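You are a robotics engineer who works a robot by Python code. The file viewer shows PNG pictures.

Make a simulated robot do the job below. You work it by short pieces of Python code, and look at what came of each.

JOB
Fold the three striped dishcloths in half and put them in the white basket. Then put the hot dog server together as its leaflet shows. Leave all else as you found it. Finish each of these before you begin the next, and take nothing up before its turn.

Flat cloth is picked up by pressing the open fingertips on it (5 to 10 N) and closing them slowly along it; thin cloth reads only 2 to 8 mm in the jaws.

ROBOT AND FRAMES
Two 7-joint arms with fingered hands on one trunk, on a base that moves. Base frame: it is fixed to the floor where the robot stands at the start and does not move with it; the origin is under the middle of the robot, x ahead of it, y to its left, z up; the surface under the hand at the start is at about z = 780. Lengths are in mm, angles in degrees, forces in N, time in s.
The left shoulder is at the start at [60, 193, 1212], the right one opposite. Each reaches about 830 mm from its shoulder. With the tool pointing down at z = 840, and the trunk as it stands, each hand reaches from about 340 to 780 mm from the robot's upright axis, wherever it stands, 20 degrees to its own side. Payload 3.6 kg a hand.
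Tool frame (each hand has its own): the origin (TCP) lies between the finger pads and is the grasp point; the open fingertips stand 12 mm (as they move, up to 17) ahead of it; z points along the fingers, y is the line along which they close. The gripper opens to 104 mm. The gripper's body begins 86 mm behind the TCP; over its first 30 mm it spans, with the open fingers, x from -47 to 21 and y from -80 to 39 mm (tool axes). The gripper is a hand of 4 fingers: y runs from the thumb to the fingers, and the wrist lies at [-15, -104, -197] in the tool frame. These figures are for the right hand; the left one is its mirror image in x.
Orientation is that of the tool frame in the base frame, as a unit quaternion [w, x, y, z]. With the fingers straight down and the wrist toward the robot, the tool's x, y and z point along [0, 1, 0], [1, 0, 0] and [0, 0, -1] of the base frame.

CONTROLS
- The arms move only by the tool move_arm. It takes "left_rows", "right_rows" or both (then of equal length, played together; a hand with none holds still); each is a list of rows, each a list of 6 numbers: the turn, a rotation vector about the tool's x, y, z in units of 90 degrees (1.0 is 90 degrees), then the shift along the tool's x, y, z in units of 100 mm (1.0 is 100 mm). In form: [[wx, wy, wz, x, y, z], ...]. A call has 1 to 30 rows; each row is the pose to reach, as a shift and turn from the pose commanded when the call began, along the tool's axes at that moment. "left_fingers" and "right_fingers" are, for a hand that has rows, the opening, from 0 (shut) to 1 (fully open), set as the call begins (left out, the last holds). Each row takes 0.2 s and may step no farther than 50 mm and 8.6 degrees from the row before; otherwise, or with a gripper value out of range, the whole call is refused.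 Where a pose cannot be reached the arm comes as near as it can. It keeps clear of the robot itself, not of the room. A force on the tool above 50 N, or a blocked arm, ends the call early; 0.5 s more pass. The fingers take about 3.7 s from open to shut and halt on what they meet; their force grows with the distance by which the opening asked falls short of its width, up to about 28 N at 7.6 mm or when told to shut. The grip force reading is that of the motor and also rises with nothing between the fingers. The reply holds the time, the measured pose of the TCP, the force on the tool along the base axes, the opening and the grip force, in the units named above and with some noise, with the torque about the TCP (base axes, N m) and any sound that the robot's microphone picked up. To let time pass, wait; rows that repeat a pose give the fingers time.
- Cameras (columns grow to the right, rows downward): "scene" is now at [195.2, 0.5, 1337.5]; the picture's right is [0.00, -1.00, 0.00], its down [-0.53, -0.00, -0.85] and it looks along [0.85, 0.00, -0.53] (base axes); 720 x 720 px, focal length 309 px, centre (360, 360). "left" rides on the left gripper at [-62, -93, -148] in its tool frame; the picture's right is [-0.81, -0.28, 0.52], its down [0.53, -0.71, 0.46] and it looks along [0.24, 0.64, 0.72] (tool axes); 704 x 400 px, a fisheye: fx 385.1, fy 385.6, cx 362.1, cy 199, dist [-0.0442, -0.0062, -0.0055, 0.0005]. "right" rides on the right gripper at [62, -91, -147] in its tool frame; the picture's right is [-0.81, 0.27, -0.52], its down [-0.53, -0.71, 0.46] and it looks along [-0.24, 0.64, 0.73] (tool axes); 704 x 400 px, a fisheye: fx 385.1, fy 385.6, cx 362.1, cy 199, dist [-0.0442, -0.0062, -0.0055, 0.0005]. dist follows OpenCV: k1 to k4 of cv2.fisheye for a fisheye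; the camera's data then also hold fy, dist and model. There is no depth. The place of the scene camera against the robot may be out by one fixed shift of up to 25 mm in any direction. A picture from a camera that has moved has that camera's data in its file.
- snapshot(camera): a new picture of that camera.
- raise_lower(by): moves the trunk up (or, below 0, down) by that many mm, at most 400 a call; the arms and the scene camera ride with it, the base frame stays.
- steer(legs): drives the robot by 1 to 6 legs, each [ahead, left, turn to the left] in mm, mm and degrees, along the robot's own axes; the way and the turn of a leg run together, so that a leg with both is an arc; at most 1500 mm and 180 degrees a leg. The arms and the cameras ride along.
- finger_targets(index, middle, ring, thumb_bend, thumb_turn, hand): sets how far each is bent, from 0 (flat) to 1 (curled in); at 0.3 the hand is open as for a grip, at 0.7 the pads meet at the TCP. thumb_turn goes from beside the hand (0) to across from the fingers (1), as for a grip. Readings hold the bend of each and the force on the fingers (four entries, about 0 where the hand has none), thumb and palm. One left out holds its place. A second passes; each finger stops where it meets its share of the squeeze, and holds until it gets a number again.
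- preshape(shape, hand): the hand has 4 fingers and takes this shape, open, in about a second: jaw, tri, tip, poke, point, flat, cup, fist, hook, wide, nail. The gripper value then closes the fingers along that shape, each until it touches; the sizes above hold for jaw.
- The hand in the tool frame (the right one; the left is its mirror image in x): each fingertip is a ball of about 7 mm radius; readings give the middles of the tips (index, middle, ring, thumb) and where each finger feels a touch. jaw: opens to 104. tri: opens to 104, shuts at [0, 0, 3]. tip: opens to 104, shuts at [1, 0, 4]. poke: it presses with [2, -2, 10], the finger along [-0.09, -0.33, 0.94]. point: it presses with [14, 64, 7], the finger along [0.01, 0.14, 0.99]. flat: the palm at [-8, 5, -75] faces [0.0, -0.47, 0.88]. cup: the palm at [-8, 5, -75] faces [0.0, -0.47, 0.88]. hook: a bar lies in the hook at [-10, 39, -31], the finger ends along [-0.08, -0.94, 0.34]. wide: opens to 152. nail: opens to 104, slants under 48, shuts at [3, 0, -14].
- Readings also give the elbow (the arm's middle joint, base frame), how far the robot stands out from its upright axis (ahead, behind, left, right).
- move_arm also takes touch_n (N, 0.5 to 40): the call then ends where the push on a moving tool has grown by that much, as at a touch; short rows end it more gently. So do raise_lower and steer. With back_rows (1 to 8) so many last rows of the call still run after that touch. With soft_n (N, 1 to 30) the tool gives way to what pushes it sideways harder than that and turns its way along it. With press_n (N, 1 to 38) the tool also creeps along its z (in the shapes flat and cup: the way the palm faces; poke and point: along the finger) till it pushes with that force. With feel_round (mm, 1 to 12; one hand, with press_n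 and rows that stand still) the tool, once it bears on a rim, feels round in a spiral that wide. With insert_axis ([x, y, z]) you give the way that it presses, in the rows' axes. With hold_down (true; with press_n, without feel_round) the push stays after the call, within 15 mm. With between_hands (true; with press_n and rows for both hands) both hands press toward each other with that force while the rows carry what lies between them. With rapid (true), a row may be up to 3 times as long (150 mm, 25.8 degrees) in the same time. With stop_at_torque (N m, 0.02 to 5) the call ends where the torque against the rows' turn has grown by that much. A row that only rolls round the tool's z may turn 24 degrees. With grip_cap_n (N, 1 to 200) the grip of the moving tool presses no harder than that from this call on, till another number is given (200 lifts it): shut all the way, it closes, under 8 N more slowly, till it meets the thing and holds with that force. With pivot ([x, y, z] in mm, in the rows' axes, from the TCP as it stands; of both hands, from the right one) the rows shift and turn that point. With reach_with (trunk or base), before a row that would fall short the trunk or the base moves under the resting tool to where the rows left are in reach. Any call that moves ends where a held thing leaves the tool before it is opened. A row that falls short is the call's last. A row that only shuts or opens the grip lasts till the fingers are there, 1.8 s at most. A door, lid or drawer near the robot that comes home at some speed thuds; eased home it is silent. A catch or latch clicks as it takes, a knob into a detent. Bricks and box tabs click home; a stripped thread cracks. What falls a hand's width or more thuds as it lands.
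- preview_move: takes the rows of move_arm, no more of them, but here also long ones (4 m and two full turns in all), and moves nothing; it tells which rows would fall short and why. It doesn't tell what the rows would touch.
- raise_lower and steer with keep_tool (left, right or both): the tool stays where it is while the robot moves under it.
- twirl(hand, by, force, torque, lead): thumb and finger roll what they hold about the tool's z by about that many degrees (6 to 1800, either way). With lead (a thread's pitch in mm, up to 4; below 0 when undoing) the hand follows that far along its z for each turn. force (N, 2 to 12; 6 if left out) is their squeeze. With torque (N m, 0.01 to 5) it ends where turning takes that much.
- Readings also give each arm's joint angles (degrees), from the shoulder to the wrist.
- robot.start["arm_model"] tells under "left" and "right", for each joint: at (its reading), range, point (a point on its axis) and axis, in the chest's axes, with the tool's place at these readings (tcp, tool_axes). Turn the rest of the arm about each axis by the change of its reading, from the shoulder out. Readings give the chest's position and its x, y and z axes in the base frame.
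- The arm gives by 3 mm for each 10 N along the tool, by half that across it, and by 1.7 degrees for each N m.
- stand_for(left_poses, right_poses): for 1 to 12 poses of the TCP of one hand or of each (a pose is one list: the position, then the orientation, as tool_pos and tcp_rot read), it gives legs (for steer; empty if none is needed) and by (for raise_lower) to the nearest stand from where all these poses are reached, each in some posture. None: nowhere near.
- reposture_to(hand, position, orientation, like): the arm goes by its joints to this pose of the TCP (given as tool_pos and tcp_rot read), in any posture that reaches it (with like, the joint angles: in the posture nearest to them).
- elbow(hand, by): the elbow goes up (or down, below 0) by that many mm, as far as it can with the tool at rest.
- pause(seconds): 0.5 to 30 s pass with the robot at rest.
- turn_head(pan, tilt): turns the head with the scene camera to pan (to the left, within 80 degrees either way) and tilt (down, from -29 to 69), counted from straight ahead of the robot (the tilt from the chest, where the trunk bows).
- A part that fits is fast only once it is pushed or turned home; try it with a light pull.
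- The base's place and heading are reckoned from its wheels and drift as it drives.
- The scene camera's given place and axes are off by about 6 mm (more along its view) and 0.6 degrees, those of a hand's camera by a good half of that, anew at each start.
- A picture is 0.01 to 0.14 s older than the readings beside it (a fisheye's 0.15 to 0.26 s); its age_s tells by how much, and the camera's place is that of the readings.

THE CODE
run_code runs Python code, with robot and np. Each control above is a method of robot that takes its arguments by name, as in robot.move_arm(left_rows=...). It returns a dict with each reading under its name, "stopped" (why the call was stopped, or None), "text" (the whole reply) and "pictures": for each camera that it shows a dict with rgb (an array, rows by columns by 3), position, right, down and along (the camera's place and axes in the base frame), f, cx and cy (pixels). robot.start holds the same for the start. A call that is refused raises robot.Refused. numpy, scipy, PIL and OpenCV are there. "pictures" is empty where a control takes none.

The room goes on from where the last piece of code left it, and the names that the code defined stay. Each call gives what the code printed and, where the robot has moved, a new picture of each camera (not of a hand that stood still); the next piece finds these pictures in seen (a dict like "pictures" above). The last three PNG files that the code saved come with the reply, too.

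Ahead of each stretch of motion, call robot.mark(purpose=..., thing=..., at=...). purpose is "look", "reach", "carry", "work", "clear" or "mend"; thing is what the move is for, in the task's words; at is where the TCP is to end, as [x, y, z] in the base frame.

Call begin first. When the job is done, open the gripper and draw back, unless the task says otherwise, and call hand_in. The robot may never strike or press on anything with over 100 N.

Request:
begin()

```text
The code runs in /workdir/runs/start0.
time: 0.0
left_tool_pos: [487.9, 54.0, 1036.0]
left_tcp_rot: [0.0, 0.707, 0.707, 0.0]
left_force: [0.0, 0.0, 0.0]
left_moment: [0.0, 0.0, 0.0]
left_width: 103.6
left_grip_force: 0.1
left_shape: jaw
left_bend: [0.3, 0.3, 0.3, 0.3, 0.97]
left_finger forces: [0.0, 0.0, 0.1, 0.0, 0.0, 0.0]
left_fingertips: [[-6.0, 58.0, 3.0], [11.2, 59.4, 3.9], [28.0, 60.0, -0.3], [0.3, -58.9, 2.3]]
left_joint angles: [102.8, 34.3, -73.1, 120.9, 49.9, -97.8, 77.6]
left_elbow: [329.0, 346.0, 1166.0]
right_tool_pos: [465.0, -349.9, 1008.2]
right_tcp_rot: [0.001, 0.706, 0.708, 0.001]
right_force: [0.0, 0.0, 0.0]
right_moment: [0.0, 0.0, 0.0]
right_width: 103.6
right_grip_force: 0.2
right_shape: jaw
right_bend: [0.3, 0.3, 0.3, 0.3, 0.97]
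right_finger forces: [0.0, 0.0, 0.0, 0.0, 0.0, 0.0]
right_fingertips: [[6.0, 59.3, 3.7], [-11.8, 59.4, 4.0], [-27.5, 58.9, -0.1], [-0.3, -59.0, 1.6]]
right_joint angles: [49.4, 21.4, 22.6, 121.1, -153.0, 115.2, 172.5]
right_elbow: [206.0, -317.0, 965.0]
trunk travel left (down, up): [-442.0, 94.0]
robot x, y, heading: [-1.0, -0.4, 0.1]
stands out: [560.0, 260.0, 410.0, 420.0]
chest position: [41.6, 0.0, 1220.3]
chest axes: [[0.9126, 0.0, -0.4089], [0.0, 1.0, 0.0], [0.4089, 0.0, 0.9126]]
head pan, tilt: [0.2, 32.0]
at 0 s; pictures: scene, right, left
```

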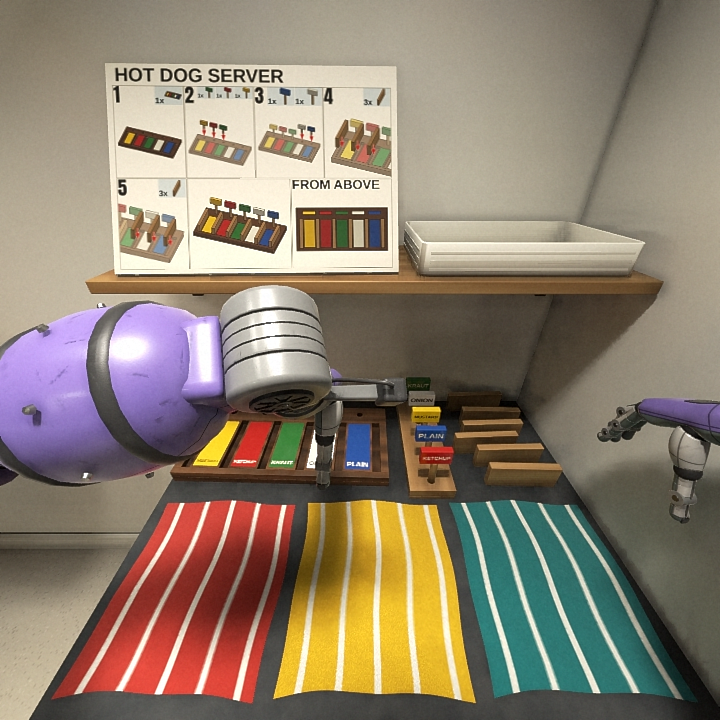

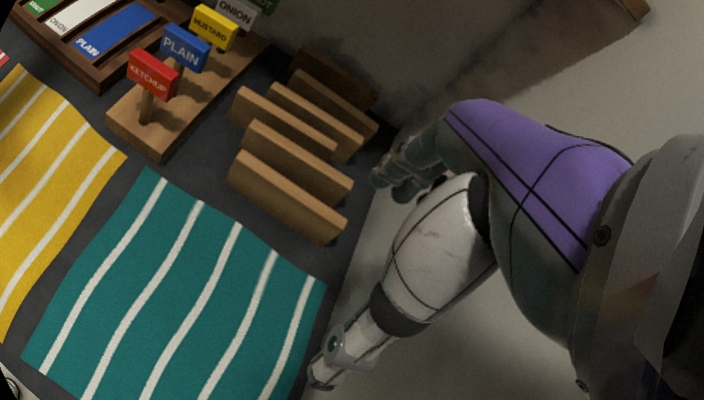

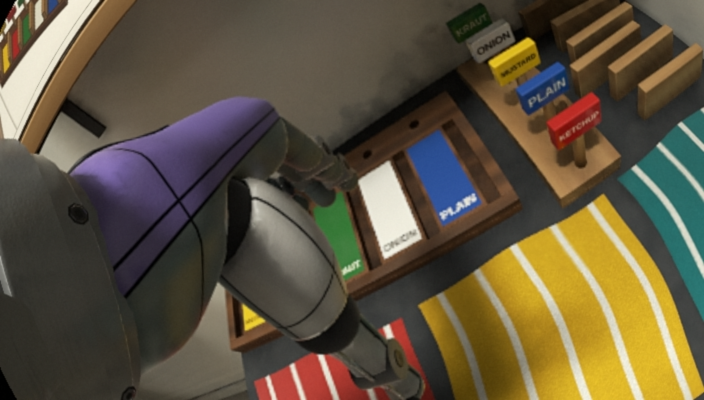

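```python
import numpy as np, cv2, json
from PIL import Image
S=robot.start
for k,v in S.items():
    if k not in('pictures','text'): print(k, v)
for c,p in S['pictures'].items():
    print(c,{k:v for k,v in p.items() if k!='rgb'})
im=S['pictures']['scene']['rgb']
Image.fromarray(im[55:285,95:410]).resize((1260,920),Image.LANCZOS).save('leaf.png')
Image.fromarray(im[360:520,160:580]).resize((1680,640),Image.LANCZOS).save('parts.png')
```

```text
stopped None
time 0.0
left_tool_pos [487.9, 54.0, 1036.0]
left_tcp_rot [0.0, 0.707, 0.707, 0.0]
left_force [0.0, 0.0, 0.0]
left_moment [0.0, 0.0, 0.0]
left_width 103.6
left_grip_force 0.1
left_shape jaw
left_bend [0.3, 0.3, 0.3, 0.3, 0.97]
left_finger forces [0.0, 0.0, 0.1, 0.0, 0.0, 0.0]
left_fingertips [[-6.0, 58.0, 3.0], [11.2, 59.4, 3.9], [28.0, 60.0, -0.3], [0.3, -58.9, 2.3]]
left_joint angles [102.8, 34.3, -73.1, 120.9, 49.9, -97.8, 77.6]
left_elbow [329.0, 346.0, 1166.0]
right_tool_pos [465.0, -349.9, 1008.2]
right_tcp_rot [0.001, 0.706, 0.708, 0.001]
right_force [0.0, 0.0, 0.0]
right_moment [0.0, 0.0, 0.0]
right_width 103.6
right_grip_force 0.2
right_shape jaw
right_bend [0.3, 0.3, 0.3, 0.3, 0.97]
right_finger forces [0.0, 0.0, 0.0, 0.0, 0.0, 0.0]
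right_fingertips [[6.0, 59.3, 3.7], [-11.8, 59.4, 4.0], [-27.5, 58.9, -0.1], [-0.3, -59.0, 1.6]]
right_joint angles [49.4, 21.4, 22.6, 121.1, -153.0, 115.2, 172.5]
right_elbow [206.0, -317.0, 965.0]
trunk travel left (down, up) [-442.0, 94.0]
robot x, y, heading [-1.0, -0.4, 0.1]
stands out [560.0, 260.0, 410.0, 420.0]
chest position [41.6, 0.0, 1220.3]
chest axes [[0.9126, 0.0, -0.4089], [0.0, 1.0, 0.0], [0.4089, 0.0, 0.9126]]
head pan, tilt [0.2, 32.0]
arm_model {'left': {'at': [102.76, 34.33, -73.11, 120.94, 49.93, -97.84, 77.65], 'range': [[-66.0, 170.0], [-23.0, 147.0], [-147.0, 147.0], [2.0, 144.0], [-164.0, 164.0], [-115.0, 115.0], [-172.0, 172.0]], 'point': [[20.0, 124.6, 0.0], [20.0, 192.6, 0.0], [95.4, 245.4, 17.1], [284.8, 345.5, 68.6], [310.2, 258.6, 102.4], [306.8, 69.1, 151.6], [354.9, 69.0, 125.1]], 'axis': [[0.0, -1.0, 0.0], [-0.2208, 0.0, 0.9753], [-0.8054, -0.5639, -0.1823], [0.371, -0.2399, -0.8971], [0.0177, 0.9677, -0.2514], [-0.4717, -0.2137, -0.8555], [-0.8758, 0.0005, 0.4827]], 'slides': [False, False, False, False, False, False, False], 'tcp': [482.7, 54.0, 14.3], 'tool_axes': [[0.0005, 1.0, 0.0], [0.9126, -0.0005, 0.4089], [0.4089, -0.0002, -0.9126]]}, 'right': {'at': [49.41, 21.42, 22.6, 121.09, -152.98, 115.18, 172.48], 'range': [[-66.0, 170.0], [-23.0, 147.0], [-147.0, 147.0], [2.0, 144.0], [-164.0, 164.0], [-115.0, 115.0], [-172.0, 172.0]], 'point': [[20.0, -124.6, 0.0], [20.0, -192.6, 0.0], [86.2, -226.8, -56.7], [255.0, -317.0, -165.9], [285.4, -342.4, -77.7], [296.8, -365.4, 116.4], [345.0, -365.3, 90.0]], 'axis': [[0.0, -1.0, 0.0], [-0.6507, 0.0, -0.7593], [0.7069, -0.3652, -0.6057], [-0.5061, -0.8594, -0.0725], [0.0581, -0.1178, 0.9913], [0.0598, 0.9916, 0.1144], [0.8771, 0.0025, -0.4803]], 'slides': [False, False, False, False, False,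 False, False], 'tcp': [473.1, -349.9, -20.4], 'tool_axes': [[-0.003, 1.0, -0.0004], [0.9114, 0.0029, 0.4114], [0.4114, 0.0009, -0.9115]]}}
scene {'position': array([1.9520e+02, 5.0000e-01, 1.3375e+03]), 'right': array([ 0.0037, -1.    ,  0.    ]), 'down': array([-0.5301, -0.002 , -0.848 ]), 'along': array([ 0.8479,  0.0031, -0.5301]), 'f': 308.8, 'cx': 360.0, 'cy': 360.0, 'age_s': 0.108}
right {'position': array([ 373.2, -288.1, 1155. ]), 'right': array([ 0.2756, -0.8095,  0.5184]), 'down': array([-0.7118, -0.5343, -0.4559]), 'along': array([ 0.6461, -0.2433, -0.7235]), 'f': 385.1, 'cx': 362.1, 'cy': 199.0, 'fy': 385.6, 'dist': array([-0.0442, -0.0062, -0.0055,  0.0005]), 'model': 'fisheye', 'age_s': 0.239}
left {'position': array([ 395.4,   -8.9, 1183.7]), 'right': array([-0.2773, -0.8109, -0.5154]), 'down': array([-0.7129,  0.5332, -0.4554]), 'along': array([ 0.6441,  0.2411, -0.726 ]), 'f': 385.1, 'cx': 362.1, 'cy': 199.0, 'fy': 385.6, 'dist': array([-0.0442, -0.0062, -0.0055,  0.0005]), 'model': 'fisheye', 'age_s': 0.174}
at 0 s; pictures: leaf.png, parts.png
```

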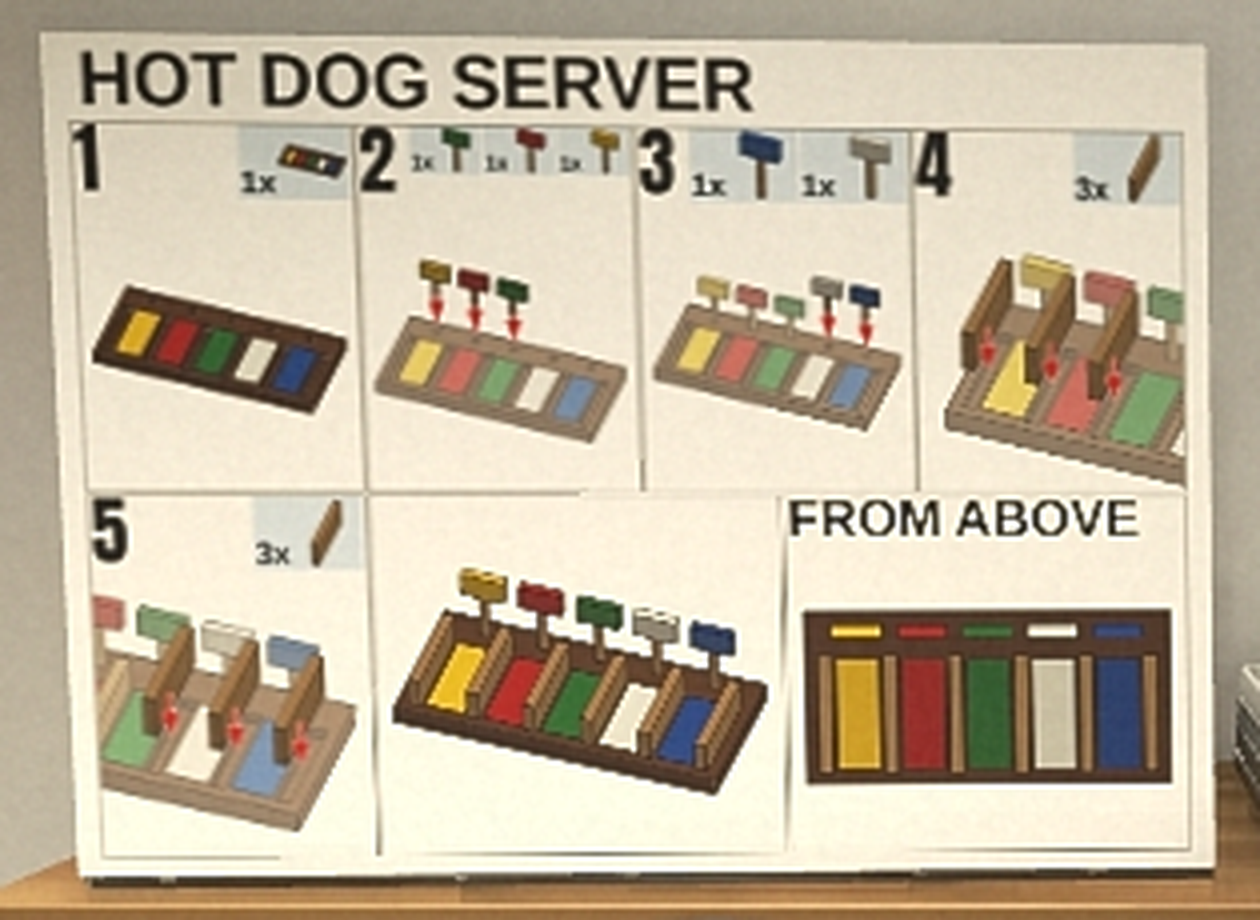

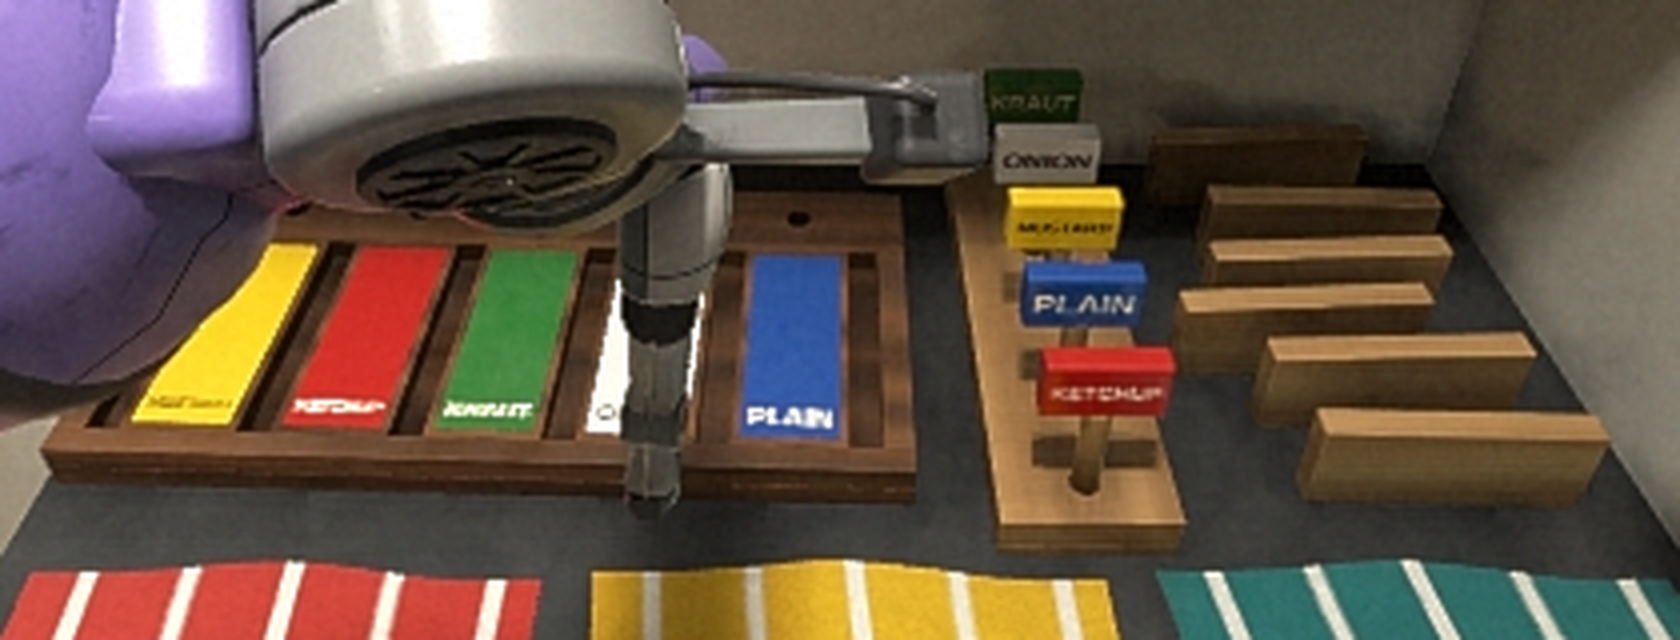

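```python
from scipy.spatial.transform import Rotation as Rot
from scipy.optimize import least_squares
np.set_printoptions(precision=1,suppress=True,linewidth=150)
def ray(p,u,v):
    if p.get('model')=='fisheye':
        x=(u-p['cx'])/p['f']; y=(v-p['cy'])/p['fy']; td=np.hypot(x,y); k=p['dist']; t=td
        for _ in range(20):
            f=t*(1+k[0]*t**2+k[1]*t**4+k[2]*t**6+k[3]*t**8)-td
            d=1+3*k[0]*t**2+5*k[1]*t**4+7*k[2]*t**6+9*k[3]*t**8
            t-=f/d
        s=np.sin(t)/max(td,1e-9); c=np.array([x*s,y*s,np.cos(t)])
    else:
        c=np.array([(u-p['cx'])/p['f'],(v-p['cy'])/p['f'],1.0])
    d=c[0]*np.array(p['right'])+c[1]*np.array(p['down'])+c[2]*np.array(p['along'])
    return np.array(p['position'],float),d/np.linalg.norm(d)
def proj(p,X):
    X=np.asarray(X,float); d=X-np.array(p['position'])
    x=d@np.array(p['right']);y=d@np.array(p['down']);z=d@np.array(p['along'])
    if p.get('model')=='fisheye':
        r=np.hypot(x,y); t=np.arctan2(r,z);k=p['dist']
        td=t*(1+k[0]*t**2+k[1]*t**4+k[2]*t**6+k[3]*t**8); s=td/np.maximum(r,1e-9)
        return np.stack([p['cx']+p['f']*x*s,p['cy']+p['fy']*y*s],-1)
    return np.stack([p['cx']+p['f']*x/z,p['cy']+p['f']*y/z],-1)
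def onz(p,u,v,z):
    o,d=ray(p,u,v); return o+d*(z-o[2])/d[2]
def tri(*obs):
    A=np.zeros((3,3));b=np.zeros(3);R=[]
    for p,u,v in obs:
        o,d=ray(p,u,v);M=np.eye(3)-np.outer(d,d);A+=M;b+=M@o;R.append((o,M))
    X=np.linalg.solve(A,b); return X,np.array([np.linalg.norm(M@(X-o)) for o,M in R])
def ortho(p,z,x0,x1,y0,y1,s=2.0):
    # top view: picture up = +x, picture left=+y
    xs=np.arange(x1,x0,-1/s);ys=np.arange(y1,y0,-1/s)
    X,Y=np.meshgrid(xs,ys,indexing='ij');P=np.stack([X,Y,np.full_like(X,z)],-1)
    uv=proj(p,P).astype(np.float32)
    return cv2.remap(p['rgb'],uv[...,0],uv[...,1],cv2.INTER_CUBIC)
def grid(im,x0,x1,y0,y1,s,step=50):
    im=im.copy()
    for x in np.arange(np.ceil(x0/step)*step,x1,step):
        r=int(round((x1-x)*s)); cv2.line(im,(0,r),(14,r),(255,0,255),1); cv2.putText(im,str(int(x)),(16,r+4),0,0.4,(255,0,255),1)
        for y in np.arange(np.ceil(y0/step)*step,y1,step):
            c=int(round((y1-y)*s)); cv2.drawMarker(im,(c,r),(255,0,255),cv2.MARKER_CROSS,7,1)
    for y in np.arange(np.ceil(y0/step)*step,y1,step):
        c=int(round((y1-y)*s)); cv2.putText(im,str(int(y)),(c-12,12),0,0.4,(255,0,255),1)
    return im
def top(p,z,x0,x1,y0,y1,s=2.0,name=None,step=50):
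    im=grid(ortho(p,z,x0,x1,y0,y1,s),x0,x1,y0,y1,s,step)
    if name: Image.fromarray(im).save(name)
    return im
def crop(p,u0,v0,u1,v1,k=4,name='crop.png',step=20):
    im=np.array(Image.fromarray(p['rgb'][v0:v1,u0:u1]).resize(((u1-u0)*k,(v1-v0)*k),Image.BICUBIC))
    for u in range(int(np.ceil(u0/step)*step),u1,step):
        c=int((u-u0+.5)*k); cv2.line(im,(c,0),(c,8),(255,0,255),1); cv2.putText(im,str(u),(c-12,20),0,0.4,(255,0,255),1)
    for v in range(int(np.ceil(v0/step)*step),v1,step):
        r=int((v-v0+.5)*k); cv2.line(im,(0,r),(8,r),(255,0,255),1); cv2.putText(im,str(v),(10,r+4),0,0.4,(255,0,255),1)
    if name: Image.fromarray(im).save(name)
    return im
P0=S['pictures'];sc,L0,R0=P0['scene'],P0['left'],P0['right']
top(sc,780,250,1000,-450,450,1.3,'t0.png')
top(L0,780,250,1000,-450,450,1.3,'t1.png')
top(R0,780,250,1000,-450,450,1.3,'t2.png')
print(tri((L0,604,196),(R0,127,157)), tri((L0,619,178),(R0,146,167)), tri((L0,563,207),(R0,105,126)))
print(tri((L0,604,196),(R0,127,157),(sc,437,505)), tri((L0,619,178),(R0,146,167),(sc,449,503)))
```

```text
(array([ 559.9, -142.7,  785.7]), array([4.5, 4.5])) (array([ 562.9, -170.1,  790.3]), array([3., 3.])) (array([576.1, -93.6, 787.1]), array([2.5, 2.5]))
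(array([ 557.7, -144.3,  784.9]), array([3. , 6.7, 5.4])) (array([ 561.8, -170.6,  786.5]), array([0.5, 5.8, 5.3]))
at 0 s; pictures: t0.png, t1.png, t2.png
```

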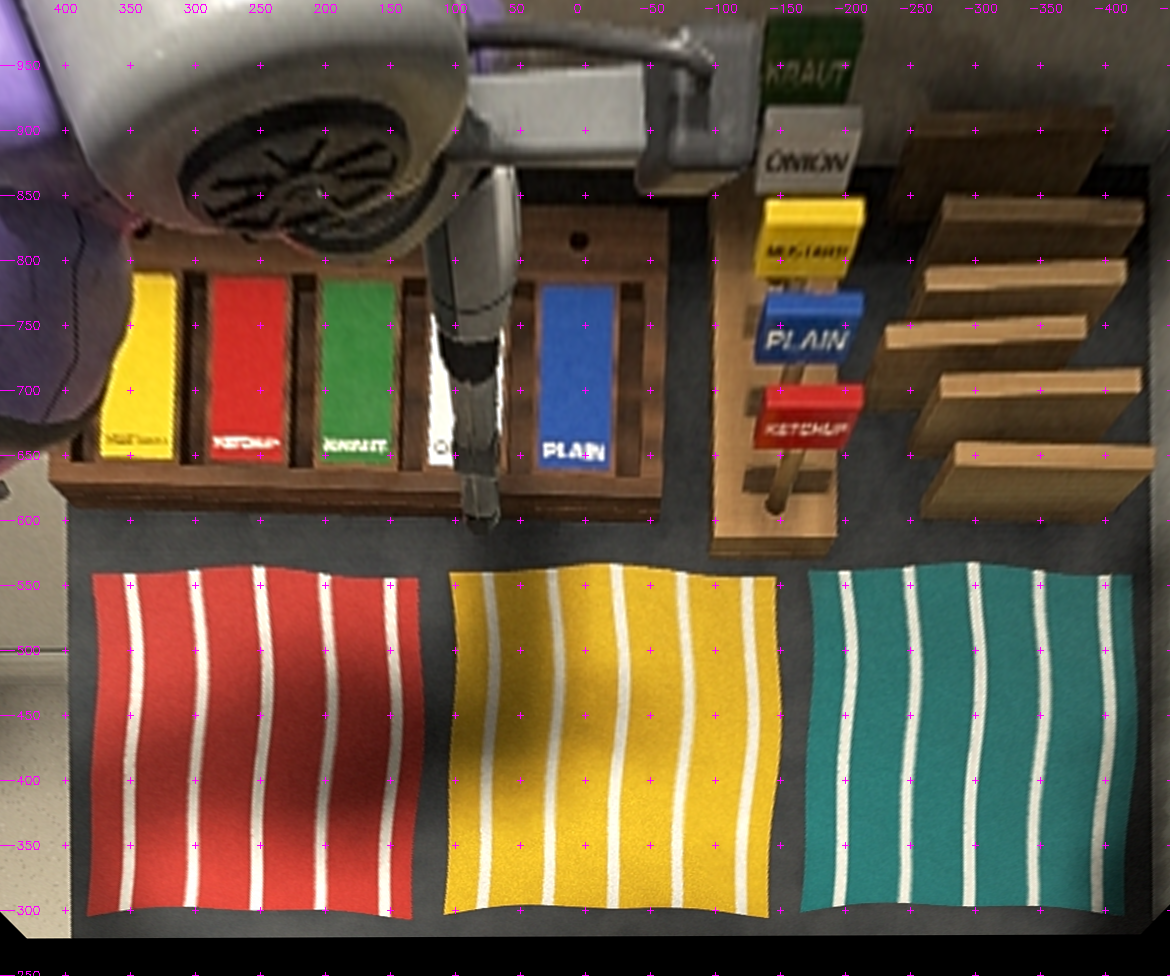

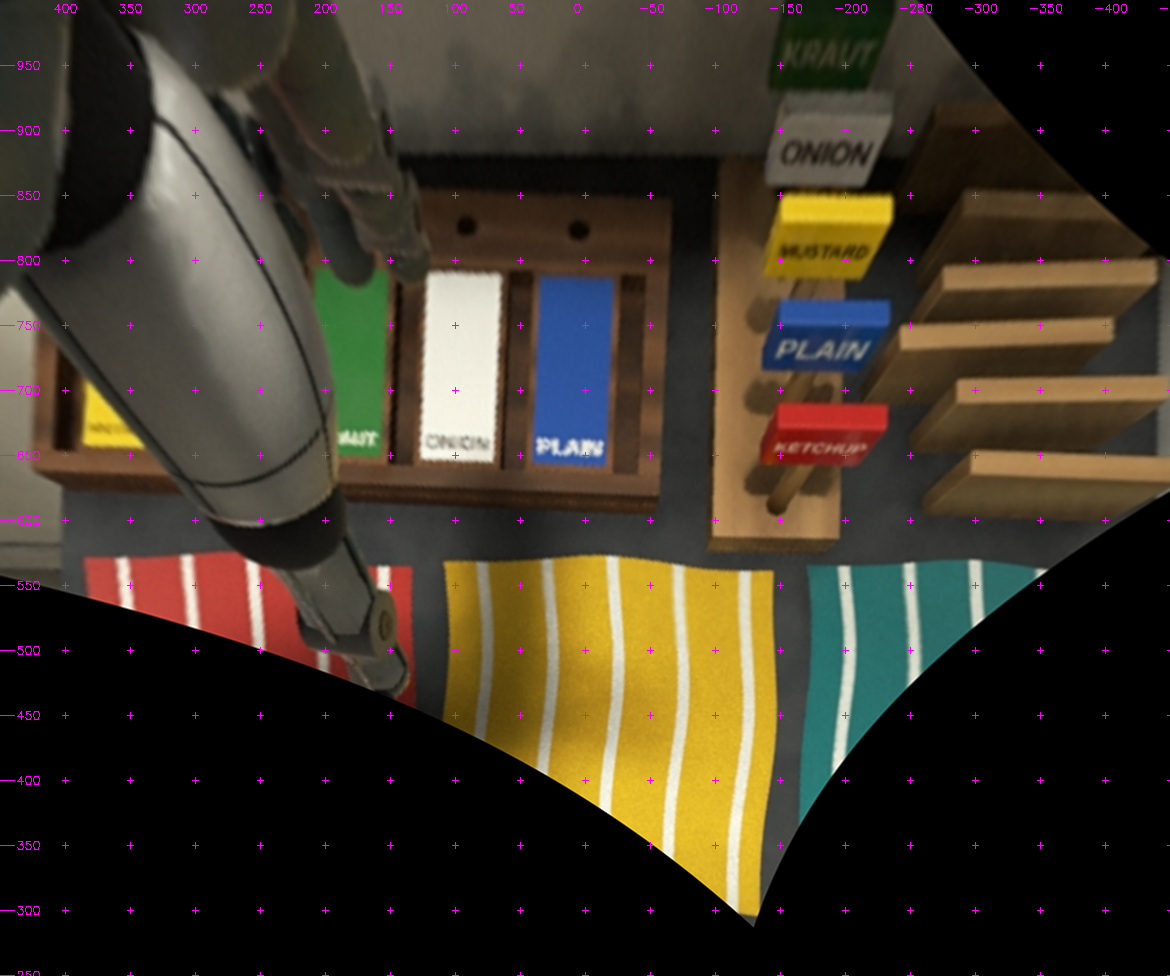

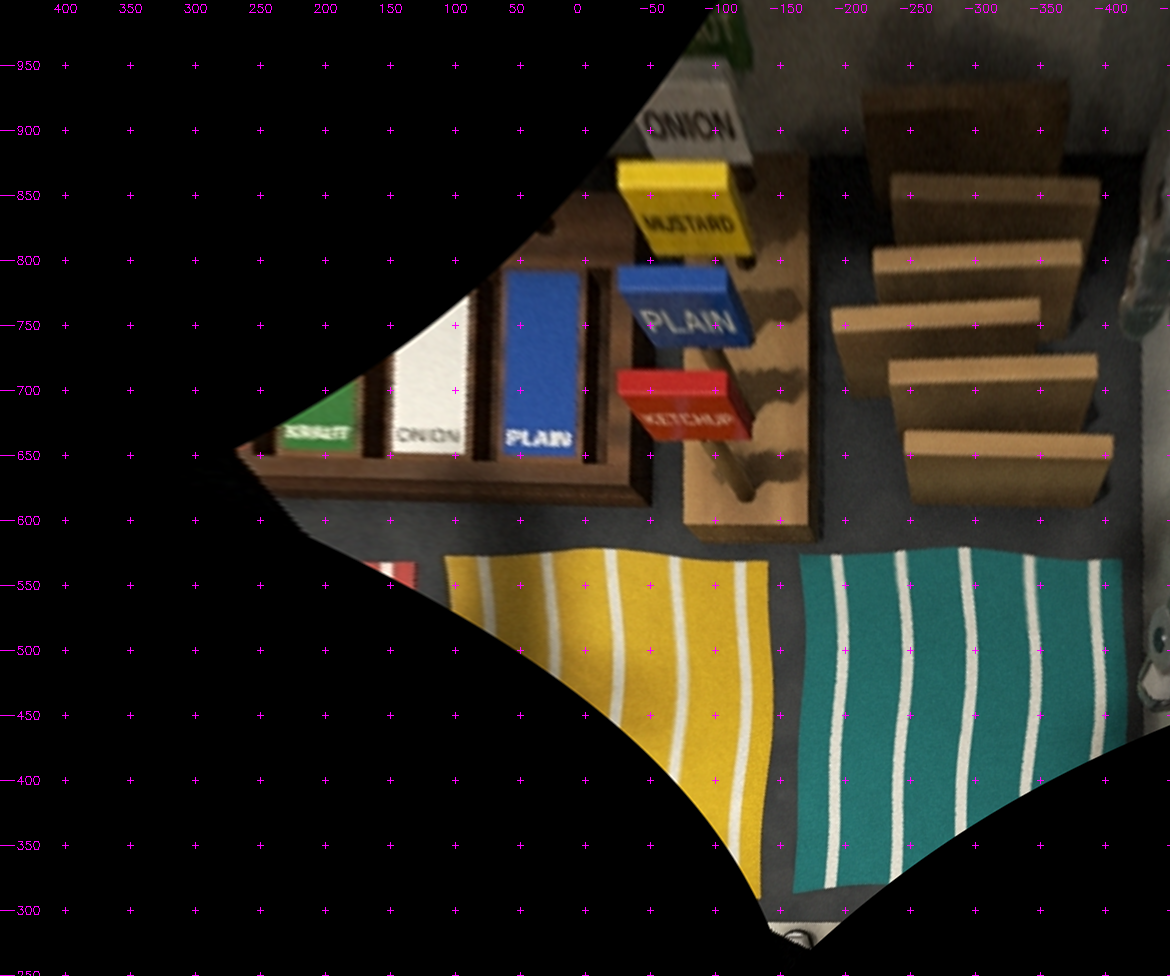

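```python
crop(sc,380,190,700,420,4,'a.png')
crop(R0,380,0,704,160,4,'b.png')
crop(L0,0,0,260,200,4,'c.png')
```

```text
at 0 s; pictures: a.png, b.png, c.png
```

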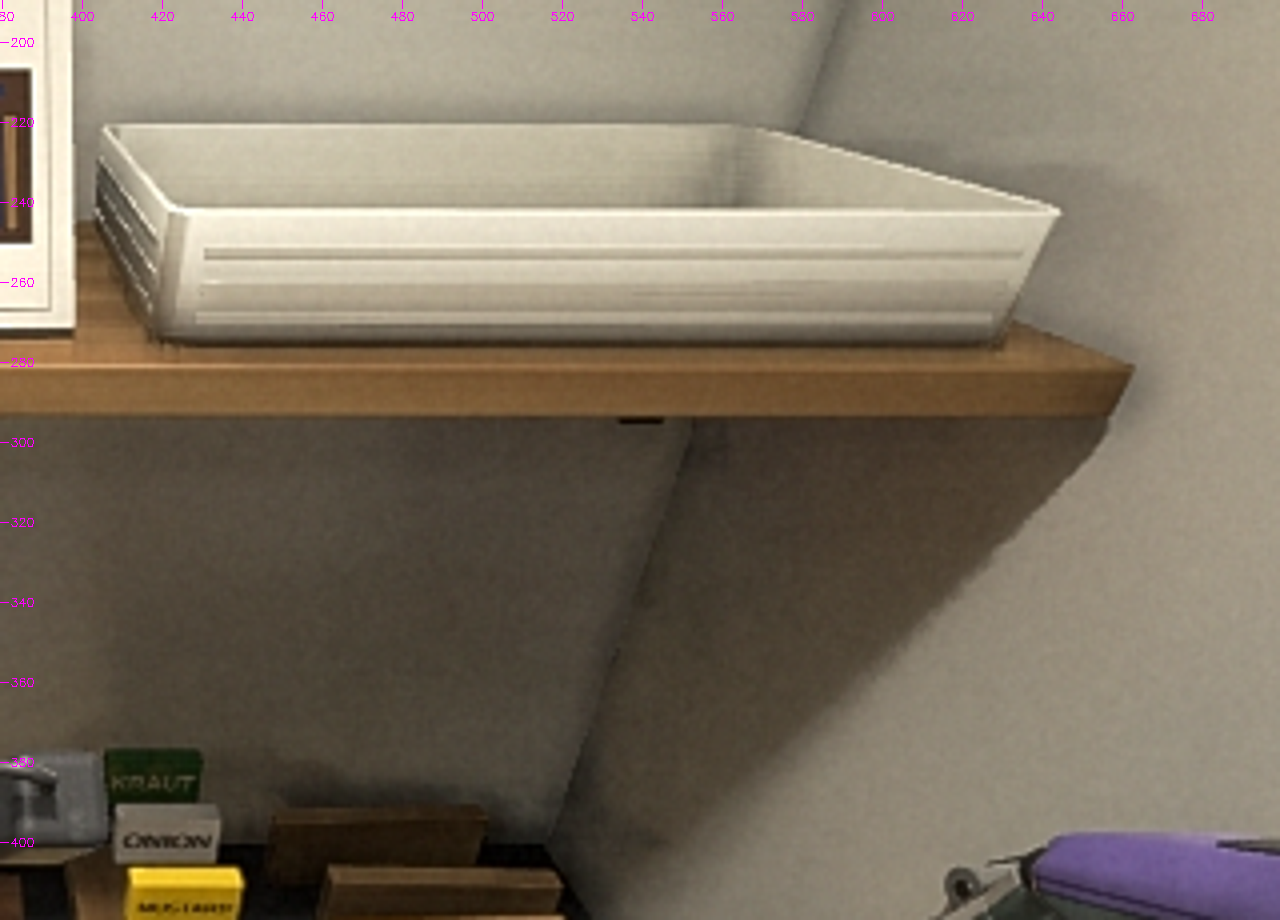

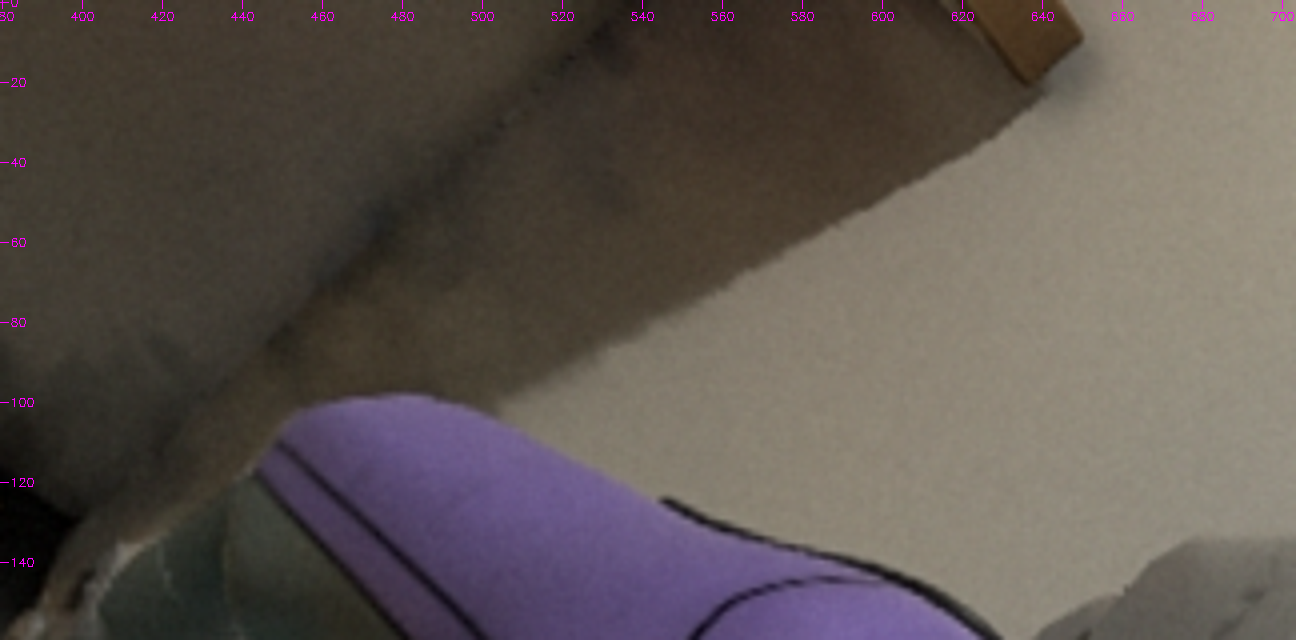

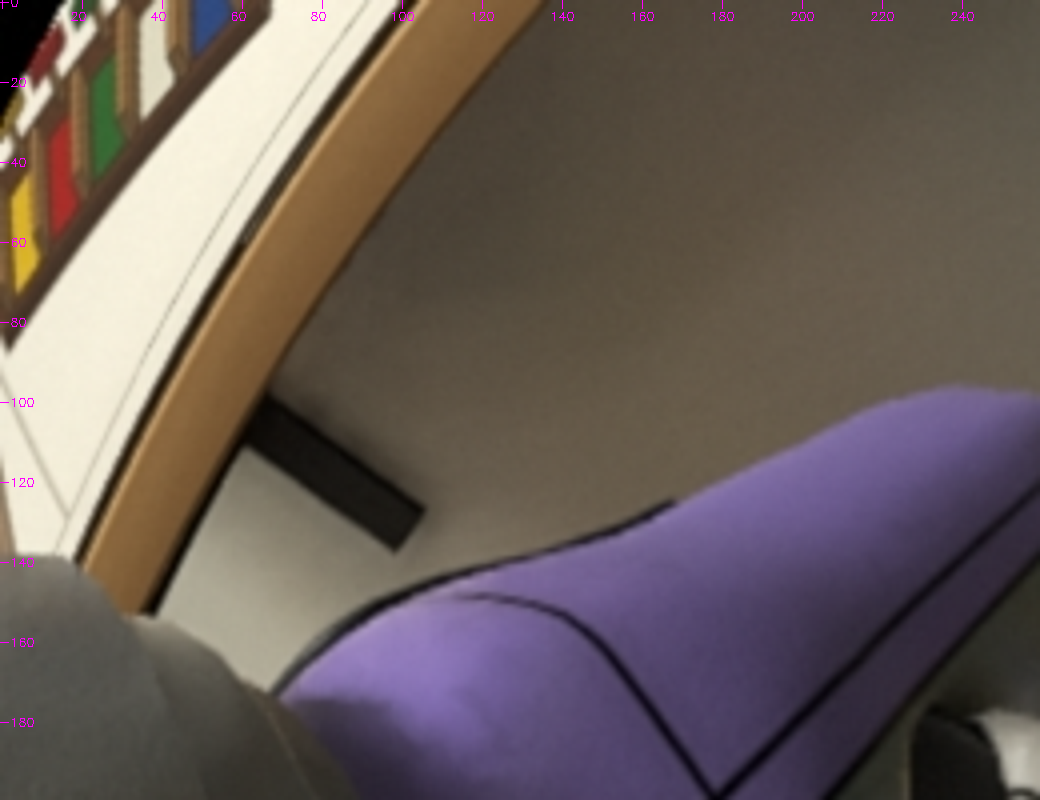

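```python
print('shelf top corner',tri((sc,662.5,281),(R0,650,9)))
print('shelf bot corner',tri((sc,656.5,293),(R0,637,21)))
def onx(p,u,v,x):
    o,d=ray(p,u,v); return o+d*(x-o[0])/d[0]
def ony(p,u,v,y):
    o,d=ray(p,u,v); return o+d*(y-o[1])/d[1]
print('wall corner',onz(sc,516,400,780),onz(R0,399,129,780))
print('shelf back edge',onx(sc,400,245,875))
print('corner on y',ony(sc,662.5,281,-432),ony(sc,656.5,293,-432))
for zs in (1185,1195):
  print(zs,'shelf front',onz(sc,662.5,281,zs),onz(sc,87,281,zs),'basket bottom',onz(sc,421,275,zs),onz(sc,629,275,zs),onz(sc,403,243,zs))
  print('leaflet',onz(sc,398,273,zs),onz(sc,113,274,zs))
  for h in (50,60):
    print(h,[onz(sc,u,v,zs+h) for u,v in [(422,241.5),(644,242),(566,221),(405,221)]])
```

```text
shelf top corner (array([ 632.1, -425.4, 1195.9]), array([5.8, 5.8]))
shelf bot corner (array([ 629. , -423.7, 1179.4]), array([5.2, 5.2]))
wall corner [ 875.7 -437.1  780. ] [ 885.3 -430.5  780. ]
shelf back edge [ 875.   -81.2 1198.2]
corner on y [ 632.6 -432.  1198.7] [ 632.1 -432.  1181. ]
1185 shelf front [ 675.9 -474.8 1185. ] [ 672.6  432.8 1185. ] basket bottom [ 706.4  -99.2 1185. ] [ 707.7 -445.4 1185. ] [ 961.5  -98.4 1185. ]
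leaflet [ 717.7  -62.  1185. ] [ 710.2  417.4 1185. ]
50 [array([ 722. ,  -98.1, 1235. ]), array([ 719.4, -455.1, 1235. ]), array([ 947.4, -457.5, 1235. ]), array([ 946.1,  -97.4, 1235. ])]
60 [array([ 670.6,  -88.5, 1245. ]), array([ 668.3, -410.6, 1245. ]), array([ 874. , -412.8, 1245. ]), array([ 872.8,  -87.8, 1245. ])]
1195 shelf front [ 644.4 -443.6 1195. ] [ 641.3  404.4 1195. ] basket bottom [ 672.9  -92.6 1195. ] [ 674.1 -416.2 1195. ] [ 911.3  -91.9 1195. ]
leaflet [ 683.5  -57.9 1195. ] [ 676.4  390.1 1195. ]
50 [array([ 670.6,  -88.5, 1245. ]), array([ 668.3, -410.6, 1245. ]), array([ 874. , -412.8, 1245. ]), array([ 872.8,  -87.8, 1245. ])]
60 [array([ 619.2,  -78.9, 1255. ]), array([ 617.1, -366.2, 1255. ]), array([ 800.6, -368.2, 1255. ]), array([ 799.6,  -78.3, 1255. ])]
at 0 s; pictures: none, as the robot has not moved
```

```python
AM=S['arm_model']
def q2R(q): return Rot.from_quat([q[1],q[2],q[3],q[0]]).as_matrix()
def R2q(R):
    q=Rot.from_matrix(R).as_quat(); return [float(q[3]),float(q[0]),float(q[1]),float(q[2])]
def chest(r): return np.array(r['chest position']),np.array(r['chest axes']).T
def fk(h,q,ch):
    m=AM[h];R=np.eye(3);t=np.zeros(3);pts=[]
    for i in range(7):
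        p=np.array(m['point'][i]);a=np.array(m['axis'][i]);a=a/np.linalg.norm(a)
        pts.append(R@p+t)
        Ri=Rot.from_rotvec(a*np.radians(q[i]-m['at'][i])).as_matrix()
        t=t+R@(p-Ri@p);R=R@Ri
    c,C=ch
    return C@(R@np.array(m['tcp'])+t)+c, C@R@np.array(m['tool_axes']).T, np.array(pts)@C.T+c
def ik(h,p,R,ch,q0,elbow=None,we=0.05,wq=0.01):
    rg=np.array(AM[h]['range']);q0=np.clip(q0,rg[:,0]+1e-3,rg[:,1]-1e-3)
    def f(q):
        a,B,pts=fk(h,q,ch)
        e=[a-p,300*Rot.from_matrix(B@R.T).as_rotvec(),wq*(q-q0)]
        if elbow is not None: e.append(we*(pts[3]-elbow))
        return np.concatenate(e)
    s=least_squares(f,q0,bounds=(rg[:,0],rg[:,1]))
    a,B,pts=fk(h,s.x,ch)
    return s.x,np.linalg.norm(a-p),np.degrees(np.linalg.norm(Rot.from_matrix(B@R.T).as_rotvec())),pts
RD=np.array([[0,1,0],[1,0,0],[0,0,-1.]]).T
def ori(yaw=0,pitch=0,lean=0):
    # yaw about base z (left +); pitch: fingers tilt forward +; lean: wrist leans to +y +
    return Rot.from_euler('z',yaw,degrees=True).as_matrix()@Rot.from_euler('x',-lean,degrees=True).as_matrix()@Rot.from_euler('y',-pitch,degrees=True).as_matrix()@RD
ch0=chest(S)
for h in('left','right'):
    a,B,pts=fk(h,S[h+'_joint angles'],ch0);print(h,a,pts)
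print(ori(0,20,0)[:,2]*100,ori(0,0,10)[:,2]*100)
for q0 in ([49,21,22,121,-153,115,172],[30,21,22,100,27,-70,-7]):
  for p,R in [((430,-120,790),ori()),((430,155,790),ori()),((430,-370,790),ori()),((700,-340,1215),ori(0,15)),((750,-340,1400),ori(0,45))]:
    for el in ([100,-250,800],[100,-500,1000]):
        q,e,er,pts=ik('right',np.array(p),R,ch0,np.array(q0,float),np.array(el),0.02)
        print(p,q,round(e,1),round(er,1),'elbow',pts[3])
  print()
```

```text
left [ 488.3   53.8 1036.4] [[  59.9  124.6 1212.1]
 [  59.9  192.6 1212.1]
 [ 135.7  245.4 1196.9]
 [ 329.7  345.4 1166.6]
 [ 366.7  258.5 1187.1]
 [ 383.7   69.  1233.5]
 [ 416.8   68.8 1189.7]]
right [ 464.9 -349.8 1008.1] [[  59.9 -124.6 1212.1]
 [  59.9 -192.6 1212.1]
 [  97.1 -226.8 1133.3]
 [ 206.5 -316.9  964.6]
 [ 270.3 -342.3 1032.6]
 [ 360.  -365.3 1205.1]
 [ 393.2 -365.2 1161.3]]
[ 34.2   0.  -94. ] [  0.  -17.4 -98.5]
(430, -120, 790) [  15.6    0.2    4.1  118.9 -164.    72.8  172. ] 34.2 12.3 elbow [  42.1 -195.9  899.2]
(430, -120, 790) [  15.6    0.2    4.1  118.9 -164.    72.8  172. ] 34.2 12.3 elbow [  42.1 -196.   899.2]
(430, 155, 790) [  21.3  -14.1  -13.9   94.2 -164.    52.   172. ] 77.6 32.6 elbow [  73.2 -109.8  910.2]
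(430, 155, 790) [  21.3  -14.1  -13.9   94.2 -164.    52.   172. ] 77.6 32.6 elbow [  73.2 -109.8  910.1]
(430, -370, 790) [  25.4    5.3   33.2  108.7 -157.2   80.5  150.4] 0.0 0.0 elbow [  91.2 -237.2  903.5]
(430, -370, 790) [  15.6   25.2   18.   108.6 -147.4   69.4  172. ] 0.1 0.0 elbow [  46.1 -333.4  932.5]
(700, -340, 1215) [ 100.7   20.8   -0.6   63.8 -160.9   89.7  171.5] 0.2 0.0 elbow [ 350.5 -303.  1172.9]
(700, -340, 1215) [ 100.8   21.3   -1.5   63.7 -160.    89.5  172. ] 0.1 0.0 elbow [ 349.7 -305.4 1173.4]
(750, -340, 1400) [ 115.7   21.1   -5.3   52.8 -155.6   63.2  170.4] 0.3 0.0 elbow [ 351.1 -302.3 1249.3]
(750, -340, 1400) [ 116.    22.6   -8.6   52.6 -153.2   62.4  172. ] 0.2 0.0 elbow [ 348.6 -308.4 1250.4]

(430, -120, 790) [ 20.9  10.7 -19.  119.6  -4.4 -78.4  22.2] 0.0 0.0 elbow [  69.9 -241.4  902.7]
(430, -120, 790) [ 47.   41.4 -57.7 119.6   8.1 -77.   64.3] 0.1 0.0 elbow [ 171.6 -380.3  987.4]
(430, 155, 790) [ 43.  -12.8 -55.3  85.2 -22.2 -85.3  55.1] 0.1 0.0 elbow [ 172.2 -100.   934.6]
(430, 155, 790) [ 58.8  -5.2 -73.3  85.3  -3.7 -89.6  73.4] 0.1 0.0 elbow [ 242.3 -136.5  963.5]
(430, -370, 790) [ 25.3   5.5  33.  108.7  22.9 -80.4 -29.3] 0.0 0.0 elbow [  90.6 -238.1  903.6]
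(430, -370, 790) [ 11.1  57.8  -5.9 108.7  38.2 -48.2  25.7] 0.0 0.0 elbow [  50.  -455.1 1041.2]
(700, -340, 1215) [100.8  20.8  -0.7  63.8  19.2 -89.6  -8.4] 0.2 0.0 elbow [ 350.4 -303.3 1172.9]
(700, -340, 1215) [109.1  40.  -40.7  63.7  51.7 -76.7   9.7] 0.2 0.0 elbow [ 312.  -378.8 1212.2]
(750, -340, 1400) [115.7  21.1  -5.5  52.7  24.5 -63.1  -9.5] 0.3 0.0 elbow [ 351.  -302.6 1249.3]
(750, -340, 1400) [123.9  36.2 -45.4  52.7  50.8 -52.1   7.3] 0.2 0.0 elbow [ 316.8 -360.  1277. ]
at 0 s; pictures: none, as the robot has not moved
```

```python
robot.mark(purpose='look',thing='dishcloths',at=[465,-350,1008])
r=robot.turn_head(pan=0,tilt=55)
print(r['text'])
def pose(p,R): return [float(x) for x in p]+R2q(R)
for xx in (800,840):
  o=robot.stand_for(left_poses=[pose((xx,-155,1340),ori(0,50)),pose((720,-155,1225),ori(0,15))],right_poses=[pose((xx,-340,1340),ori(0,50)),pose((720,-340,1225),ori(0,15))])
  print(o)
```

```text
time: 1.3
left_tool_pos: [487.9, 54.0, 1035.9]
left_tcp_rot: [0.0, 0.707, 0.707, 0.0]
left_force: [0.0, 0.0, 0.2]
left_moment: [0.01, 0.01, 0.0]
left_width: 103.6
left_grip_force: 0.0
left_shape: jaw
left_bend: [0.3, 0.3, 0.3, 0.3, 0.97]
left_finger forces: [0.0, 0.0, 0.0, 0.0, 0.0, 0.0]
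left_fingertips: [[-6.0, 58.0, 3.0], [11.2, 59.4, 3.9], [28.0, 60.0, -0.3], [0.3, -58.9, 2.3]]
left_joint angles: [102.8, 34.3, -73.1, 120.9, 49.9, -97.8, 77.7]
left_elbow: [329.0, 346.0, 1166.0]
right_tool_pos: [465.0, -350.0, 1008.2]
right_tcp_rot: [0.001, 0.706, 0.708, 0.001]
right_force: [-0.1, 0.1, 0.0]
right_moment: [-0.01, -0.01, -0.01]
right_width: 103.6
right_grip_force: 0.0
right_shape: jaw
right_bend: [0.3, 0.3, 0.3, 0.3, 0.97]
right_finger forces: [0.0, 0.0, 0.0, 0.1, 0.0, 0.1]
right_fingertips: [[6.0, 59.3, 3.7], [-11.8, 59.4, 4.0], [-27.5, 58.9, -0.1], [-0.3, -59.0, 1.6]]
right_joint angles: [49.4, 21.4, 22.6, 121.1, -153.0, 115.2, 172.5]
right_elbow: [206.0, -317.0, 965.0]
trunk travel left (down, up): [-442.0, 94.0]
robot x, y, heading: [-1.0, -0.4, 0.1]
stands out: [560.0, 260.0, 410.0, 420.0]
chest position: [41.6, 0.0, 1220.3]
chest axes: [[0.9126, 0.0, -0.4089], [0.0, 1.0, 0.0], [0.4089, 0.0, 0.9126]]
head pan, tilt: [0.1, 54.9]
{'stopped': None, 'text': 'legs: [[150.0, -75.0, 0.0]]\nby: 0.0', 'legs': [[150.0, -75.0, 0.0]], 'by': 0.0, 'pictures': {}}
{'stopped': None, 'text': 'legs: [[225.0, -75.0, 0.0]]\nby: 0.0', 'legs': [[225.0, -75.0, 0.0]], 'by': 0.0, 'pictures': {}}
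at 1 s; pictures: scene
```

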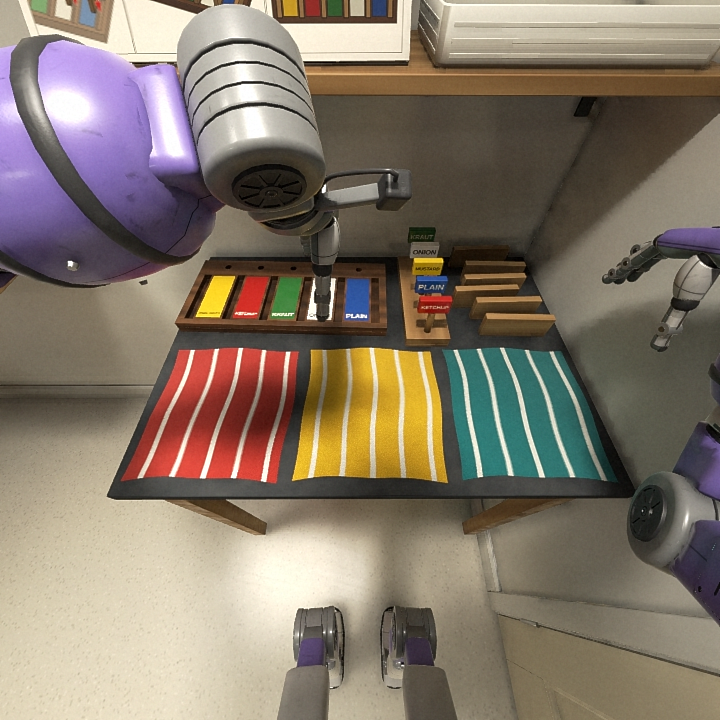

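```python
sc1=seen['scene'];print({k:v for k,v in sc1.items() if k!='rgb'})
top(sc1,782,230,900,-460,440,1.5,'t0.png')
print('frame',onz(sc1,490,592,0),onz(sc1,497,615,0),onz(sc1,500,590,0),onz(sc1,515,700,0), 'skirting',onz(sc1,476,540,0))
print('legs',onz(sc1,266,533,0),onz(sc1,464,533,0),'feet',onz(sc1,320,607,100),onz(sc1,434,607,100))
HP=np.array([[6,59,3,8],[-28,60,0,8],[0,-60,2,8],[-12,50,-50,25],[-13,0,-100,38],[-13,-45,-110,36],[62,-91,-147,25],[-15,-104,-197,55],[-15,-70,-153,45]],float)
def hand_pts(h,a,B):
    P=HP[:,:3].copy()
    if h=='left':P[:,0]*=-1
    return P@B.T+a
def sweep(h,q0,q1,ch,n=11):
    for t in np.linspace(0,1,n):
        q=np.array(q0)*(1-t)+np.array(q1)*t;a,B,pts=fk(h,q,ch);P=hand_pts(h,a,B)
        print(round(t,1),'tcp',a,'ymin',round((P[:,1]-HP[:,3]).min()),'ymax',round((P[:,1]+HP[:,3]).max()),'xmax',round((P[:,0]+HP[:,3]).max()),'zmin',round((P[:,2]-HP[:,3]).min()),'elb',pts[3])
q1,e,er,pts=ik('right',np.array([431,-115,850]),ori(),ch0,np.array([21,11,-19,120,-4,-78,22.]),np.array([90,-280,910]),0.03);print(q1,e,er,pts[3])
sweep('right',S['right_joint angles'],q1,ch0)
print(robot.preview_move(right_rows=[[0,0,0,2.3,-0.3,1.5]]))
print(robot.preview_move(left_rows=[[0,0,0,0.2,-0.57,2.0]]))
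```

```text
{'position': array([ 169.3,    0.1, 1295.8]), 'right': array([ 0., -1.,  0.]), 'down': array([-0.8, -0. , -0.6]), 'along': array([ 0.6,  0. , -0.8]), 'f': 308.8, 'cx': 360.0, 'cy': 360.0, 'age_s': 0.115}
frame [ 128.  -436.3    0. ] [  68.3 -444.7    0. ] [ 133.4 -471.3   -0. ] [-121.9 -448.5    0. ] skirting [ 279.3 -421.8    0. ]
legs [300.6 346.2   0. ] [ 301.6 -382.4    0. ] feet [ 94.1 121.2 100. ] [  94.6 -224.2  100. ]
[ 28.9  16.4 -24.1 127.2  -0.  -91.4  28.8] 0.02421816202064025 0.0034904292804807872 [ 111.3 -269.2  912.6]
0.0 tcp [ 464.9 -349.8 1008.1] ymin -420 ymax -263 xmax 540 zmin 997 elb [ 206.5 -316.9  964.6]
0.1 tcp [ 520.9 -281.3 1038.4] ymin -397 ymax -241 xmax 591 zmin 1009 elb [ 199.  -312.3  958.1]
0.2 tcp [ 546.1 -203.1 1088.8] ymin -373 ymax -153 xmax 600 zmin 1043 elb [ 191.  -307.6  951.8]
0.3 tcp [ 544.1 -144.1 1152.1] ymin -349 ymax -97 xmax 577 zmin 1092 elb [ 182.6 -302.9  945.7]
0.4 tcp [ 533.2 -123.8 1212.1] ymin -325 ymax -88 xmax 549 zmin 1087 elb [ 173.8 -298.1  939.9]
0.5 tcp [ 533.7 -141.2 1245.6] ymin -300 ymax -119 xmax 554 zmin 1070 elb [ 164.4 -293.3  934.4]
0.6 tcp [ 552.5 -175.6 1232.1] ymin -277 ymax -112 xmax 567 zmin 1054 elb [ 154.7 -288.5  929.2]
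0.7 tcp [ 576.1 -198.7 1164.5] ymin -256 ymax -99 xmax 597 zmin 1037 elb [ 144.4 -283.6  924.4]
0.8 tcp [ 576.6 -191.7 1056.5] ymin -246 ymax -81 xmax 618 zmin 1000 elb [ 133.8 -278.8  920. ]
0.9 tcp [ 529.5 -156.6  939.6] ymin -211 ymax -54 xmax 590 zmin 902 elb [ 122.7 -274.   916.1]
1.0 tcp [ 431. -115.  850.] ymin -185 ymax -28 xmax 506 zmin 839 elb [ 111.3 -269.2  912.6]
{'stopped': None, 'text': 'right hand would fall short: row 1 (row 1: joint 5, 7 at its end (1 is at the shoulder); short by 192.0 mm and 0.0 degrees; another posture of the arm reaches the last pose; with reach_with the robot looks for a place from which the rows are in reach)\nright fingertips at the last pose, as now bent (base frame): [[493.0, -114.0, 855.0], [494.0, -131.0, 854.0], [494.0, -148.0, 858.0], [376.0, -120.0, 856.0]]', 'right hand would fall short': 'row 1 (row 1: joint 5, 7 at its end (1 is at the shoulder); short by 192.0 mm and 0.0 degrees; another posture of the arm reaches the last pose; with reach_with the robot looks for a place from which the rows are in reach)', 'right fingertips at the last pose, as now bent (base frame)': [[493.0, -114.0, 855.0], [494.0, -131.0, 854.0], [494.0, -148.0, 858.0], [376.0, -120.0, 856.0]], 'pictures': {}}
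{'stopped': None, 'text': 'every row is in reach\nleft fingertips at the last pose, as now bent (base frame): [[489.0, 68.0, 833.0], [490.0, 85.0, 832.0], [491.0, 102.0, 836.0], [372.0, 74.0, 834.0]]', 'every row is in reach': '', 'left fingertips at the last pose, as now bent (base frame)': [[489.0, 68.0, 833.0], [490.0, 85.0, 832.0], [491.0, 102.0, 836.0], [372.0, 74.0, 834.0]], 'pictures': {}}
at 1 s; pictures: scene, t0.png
```

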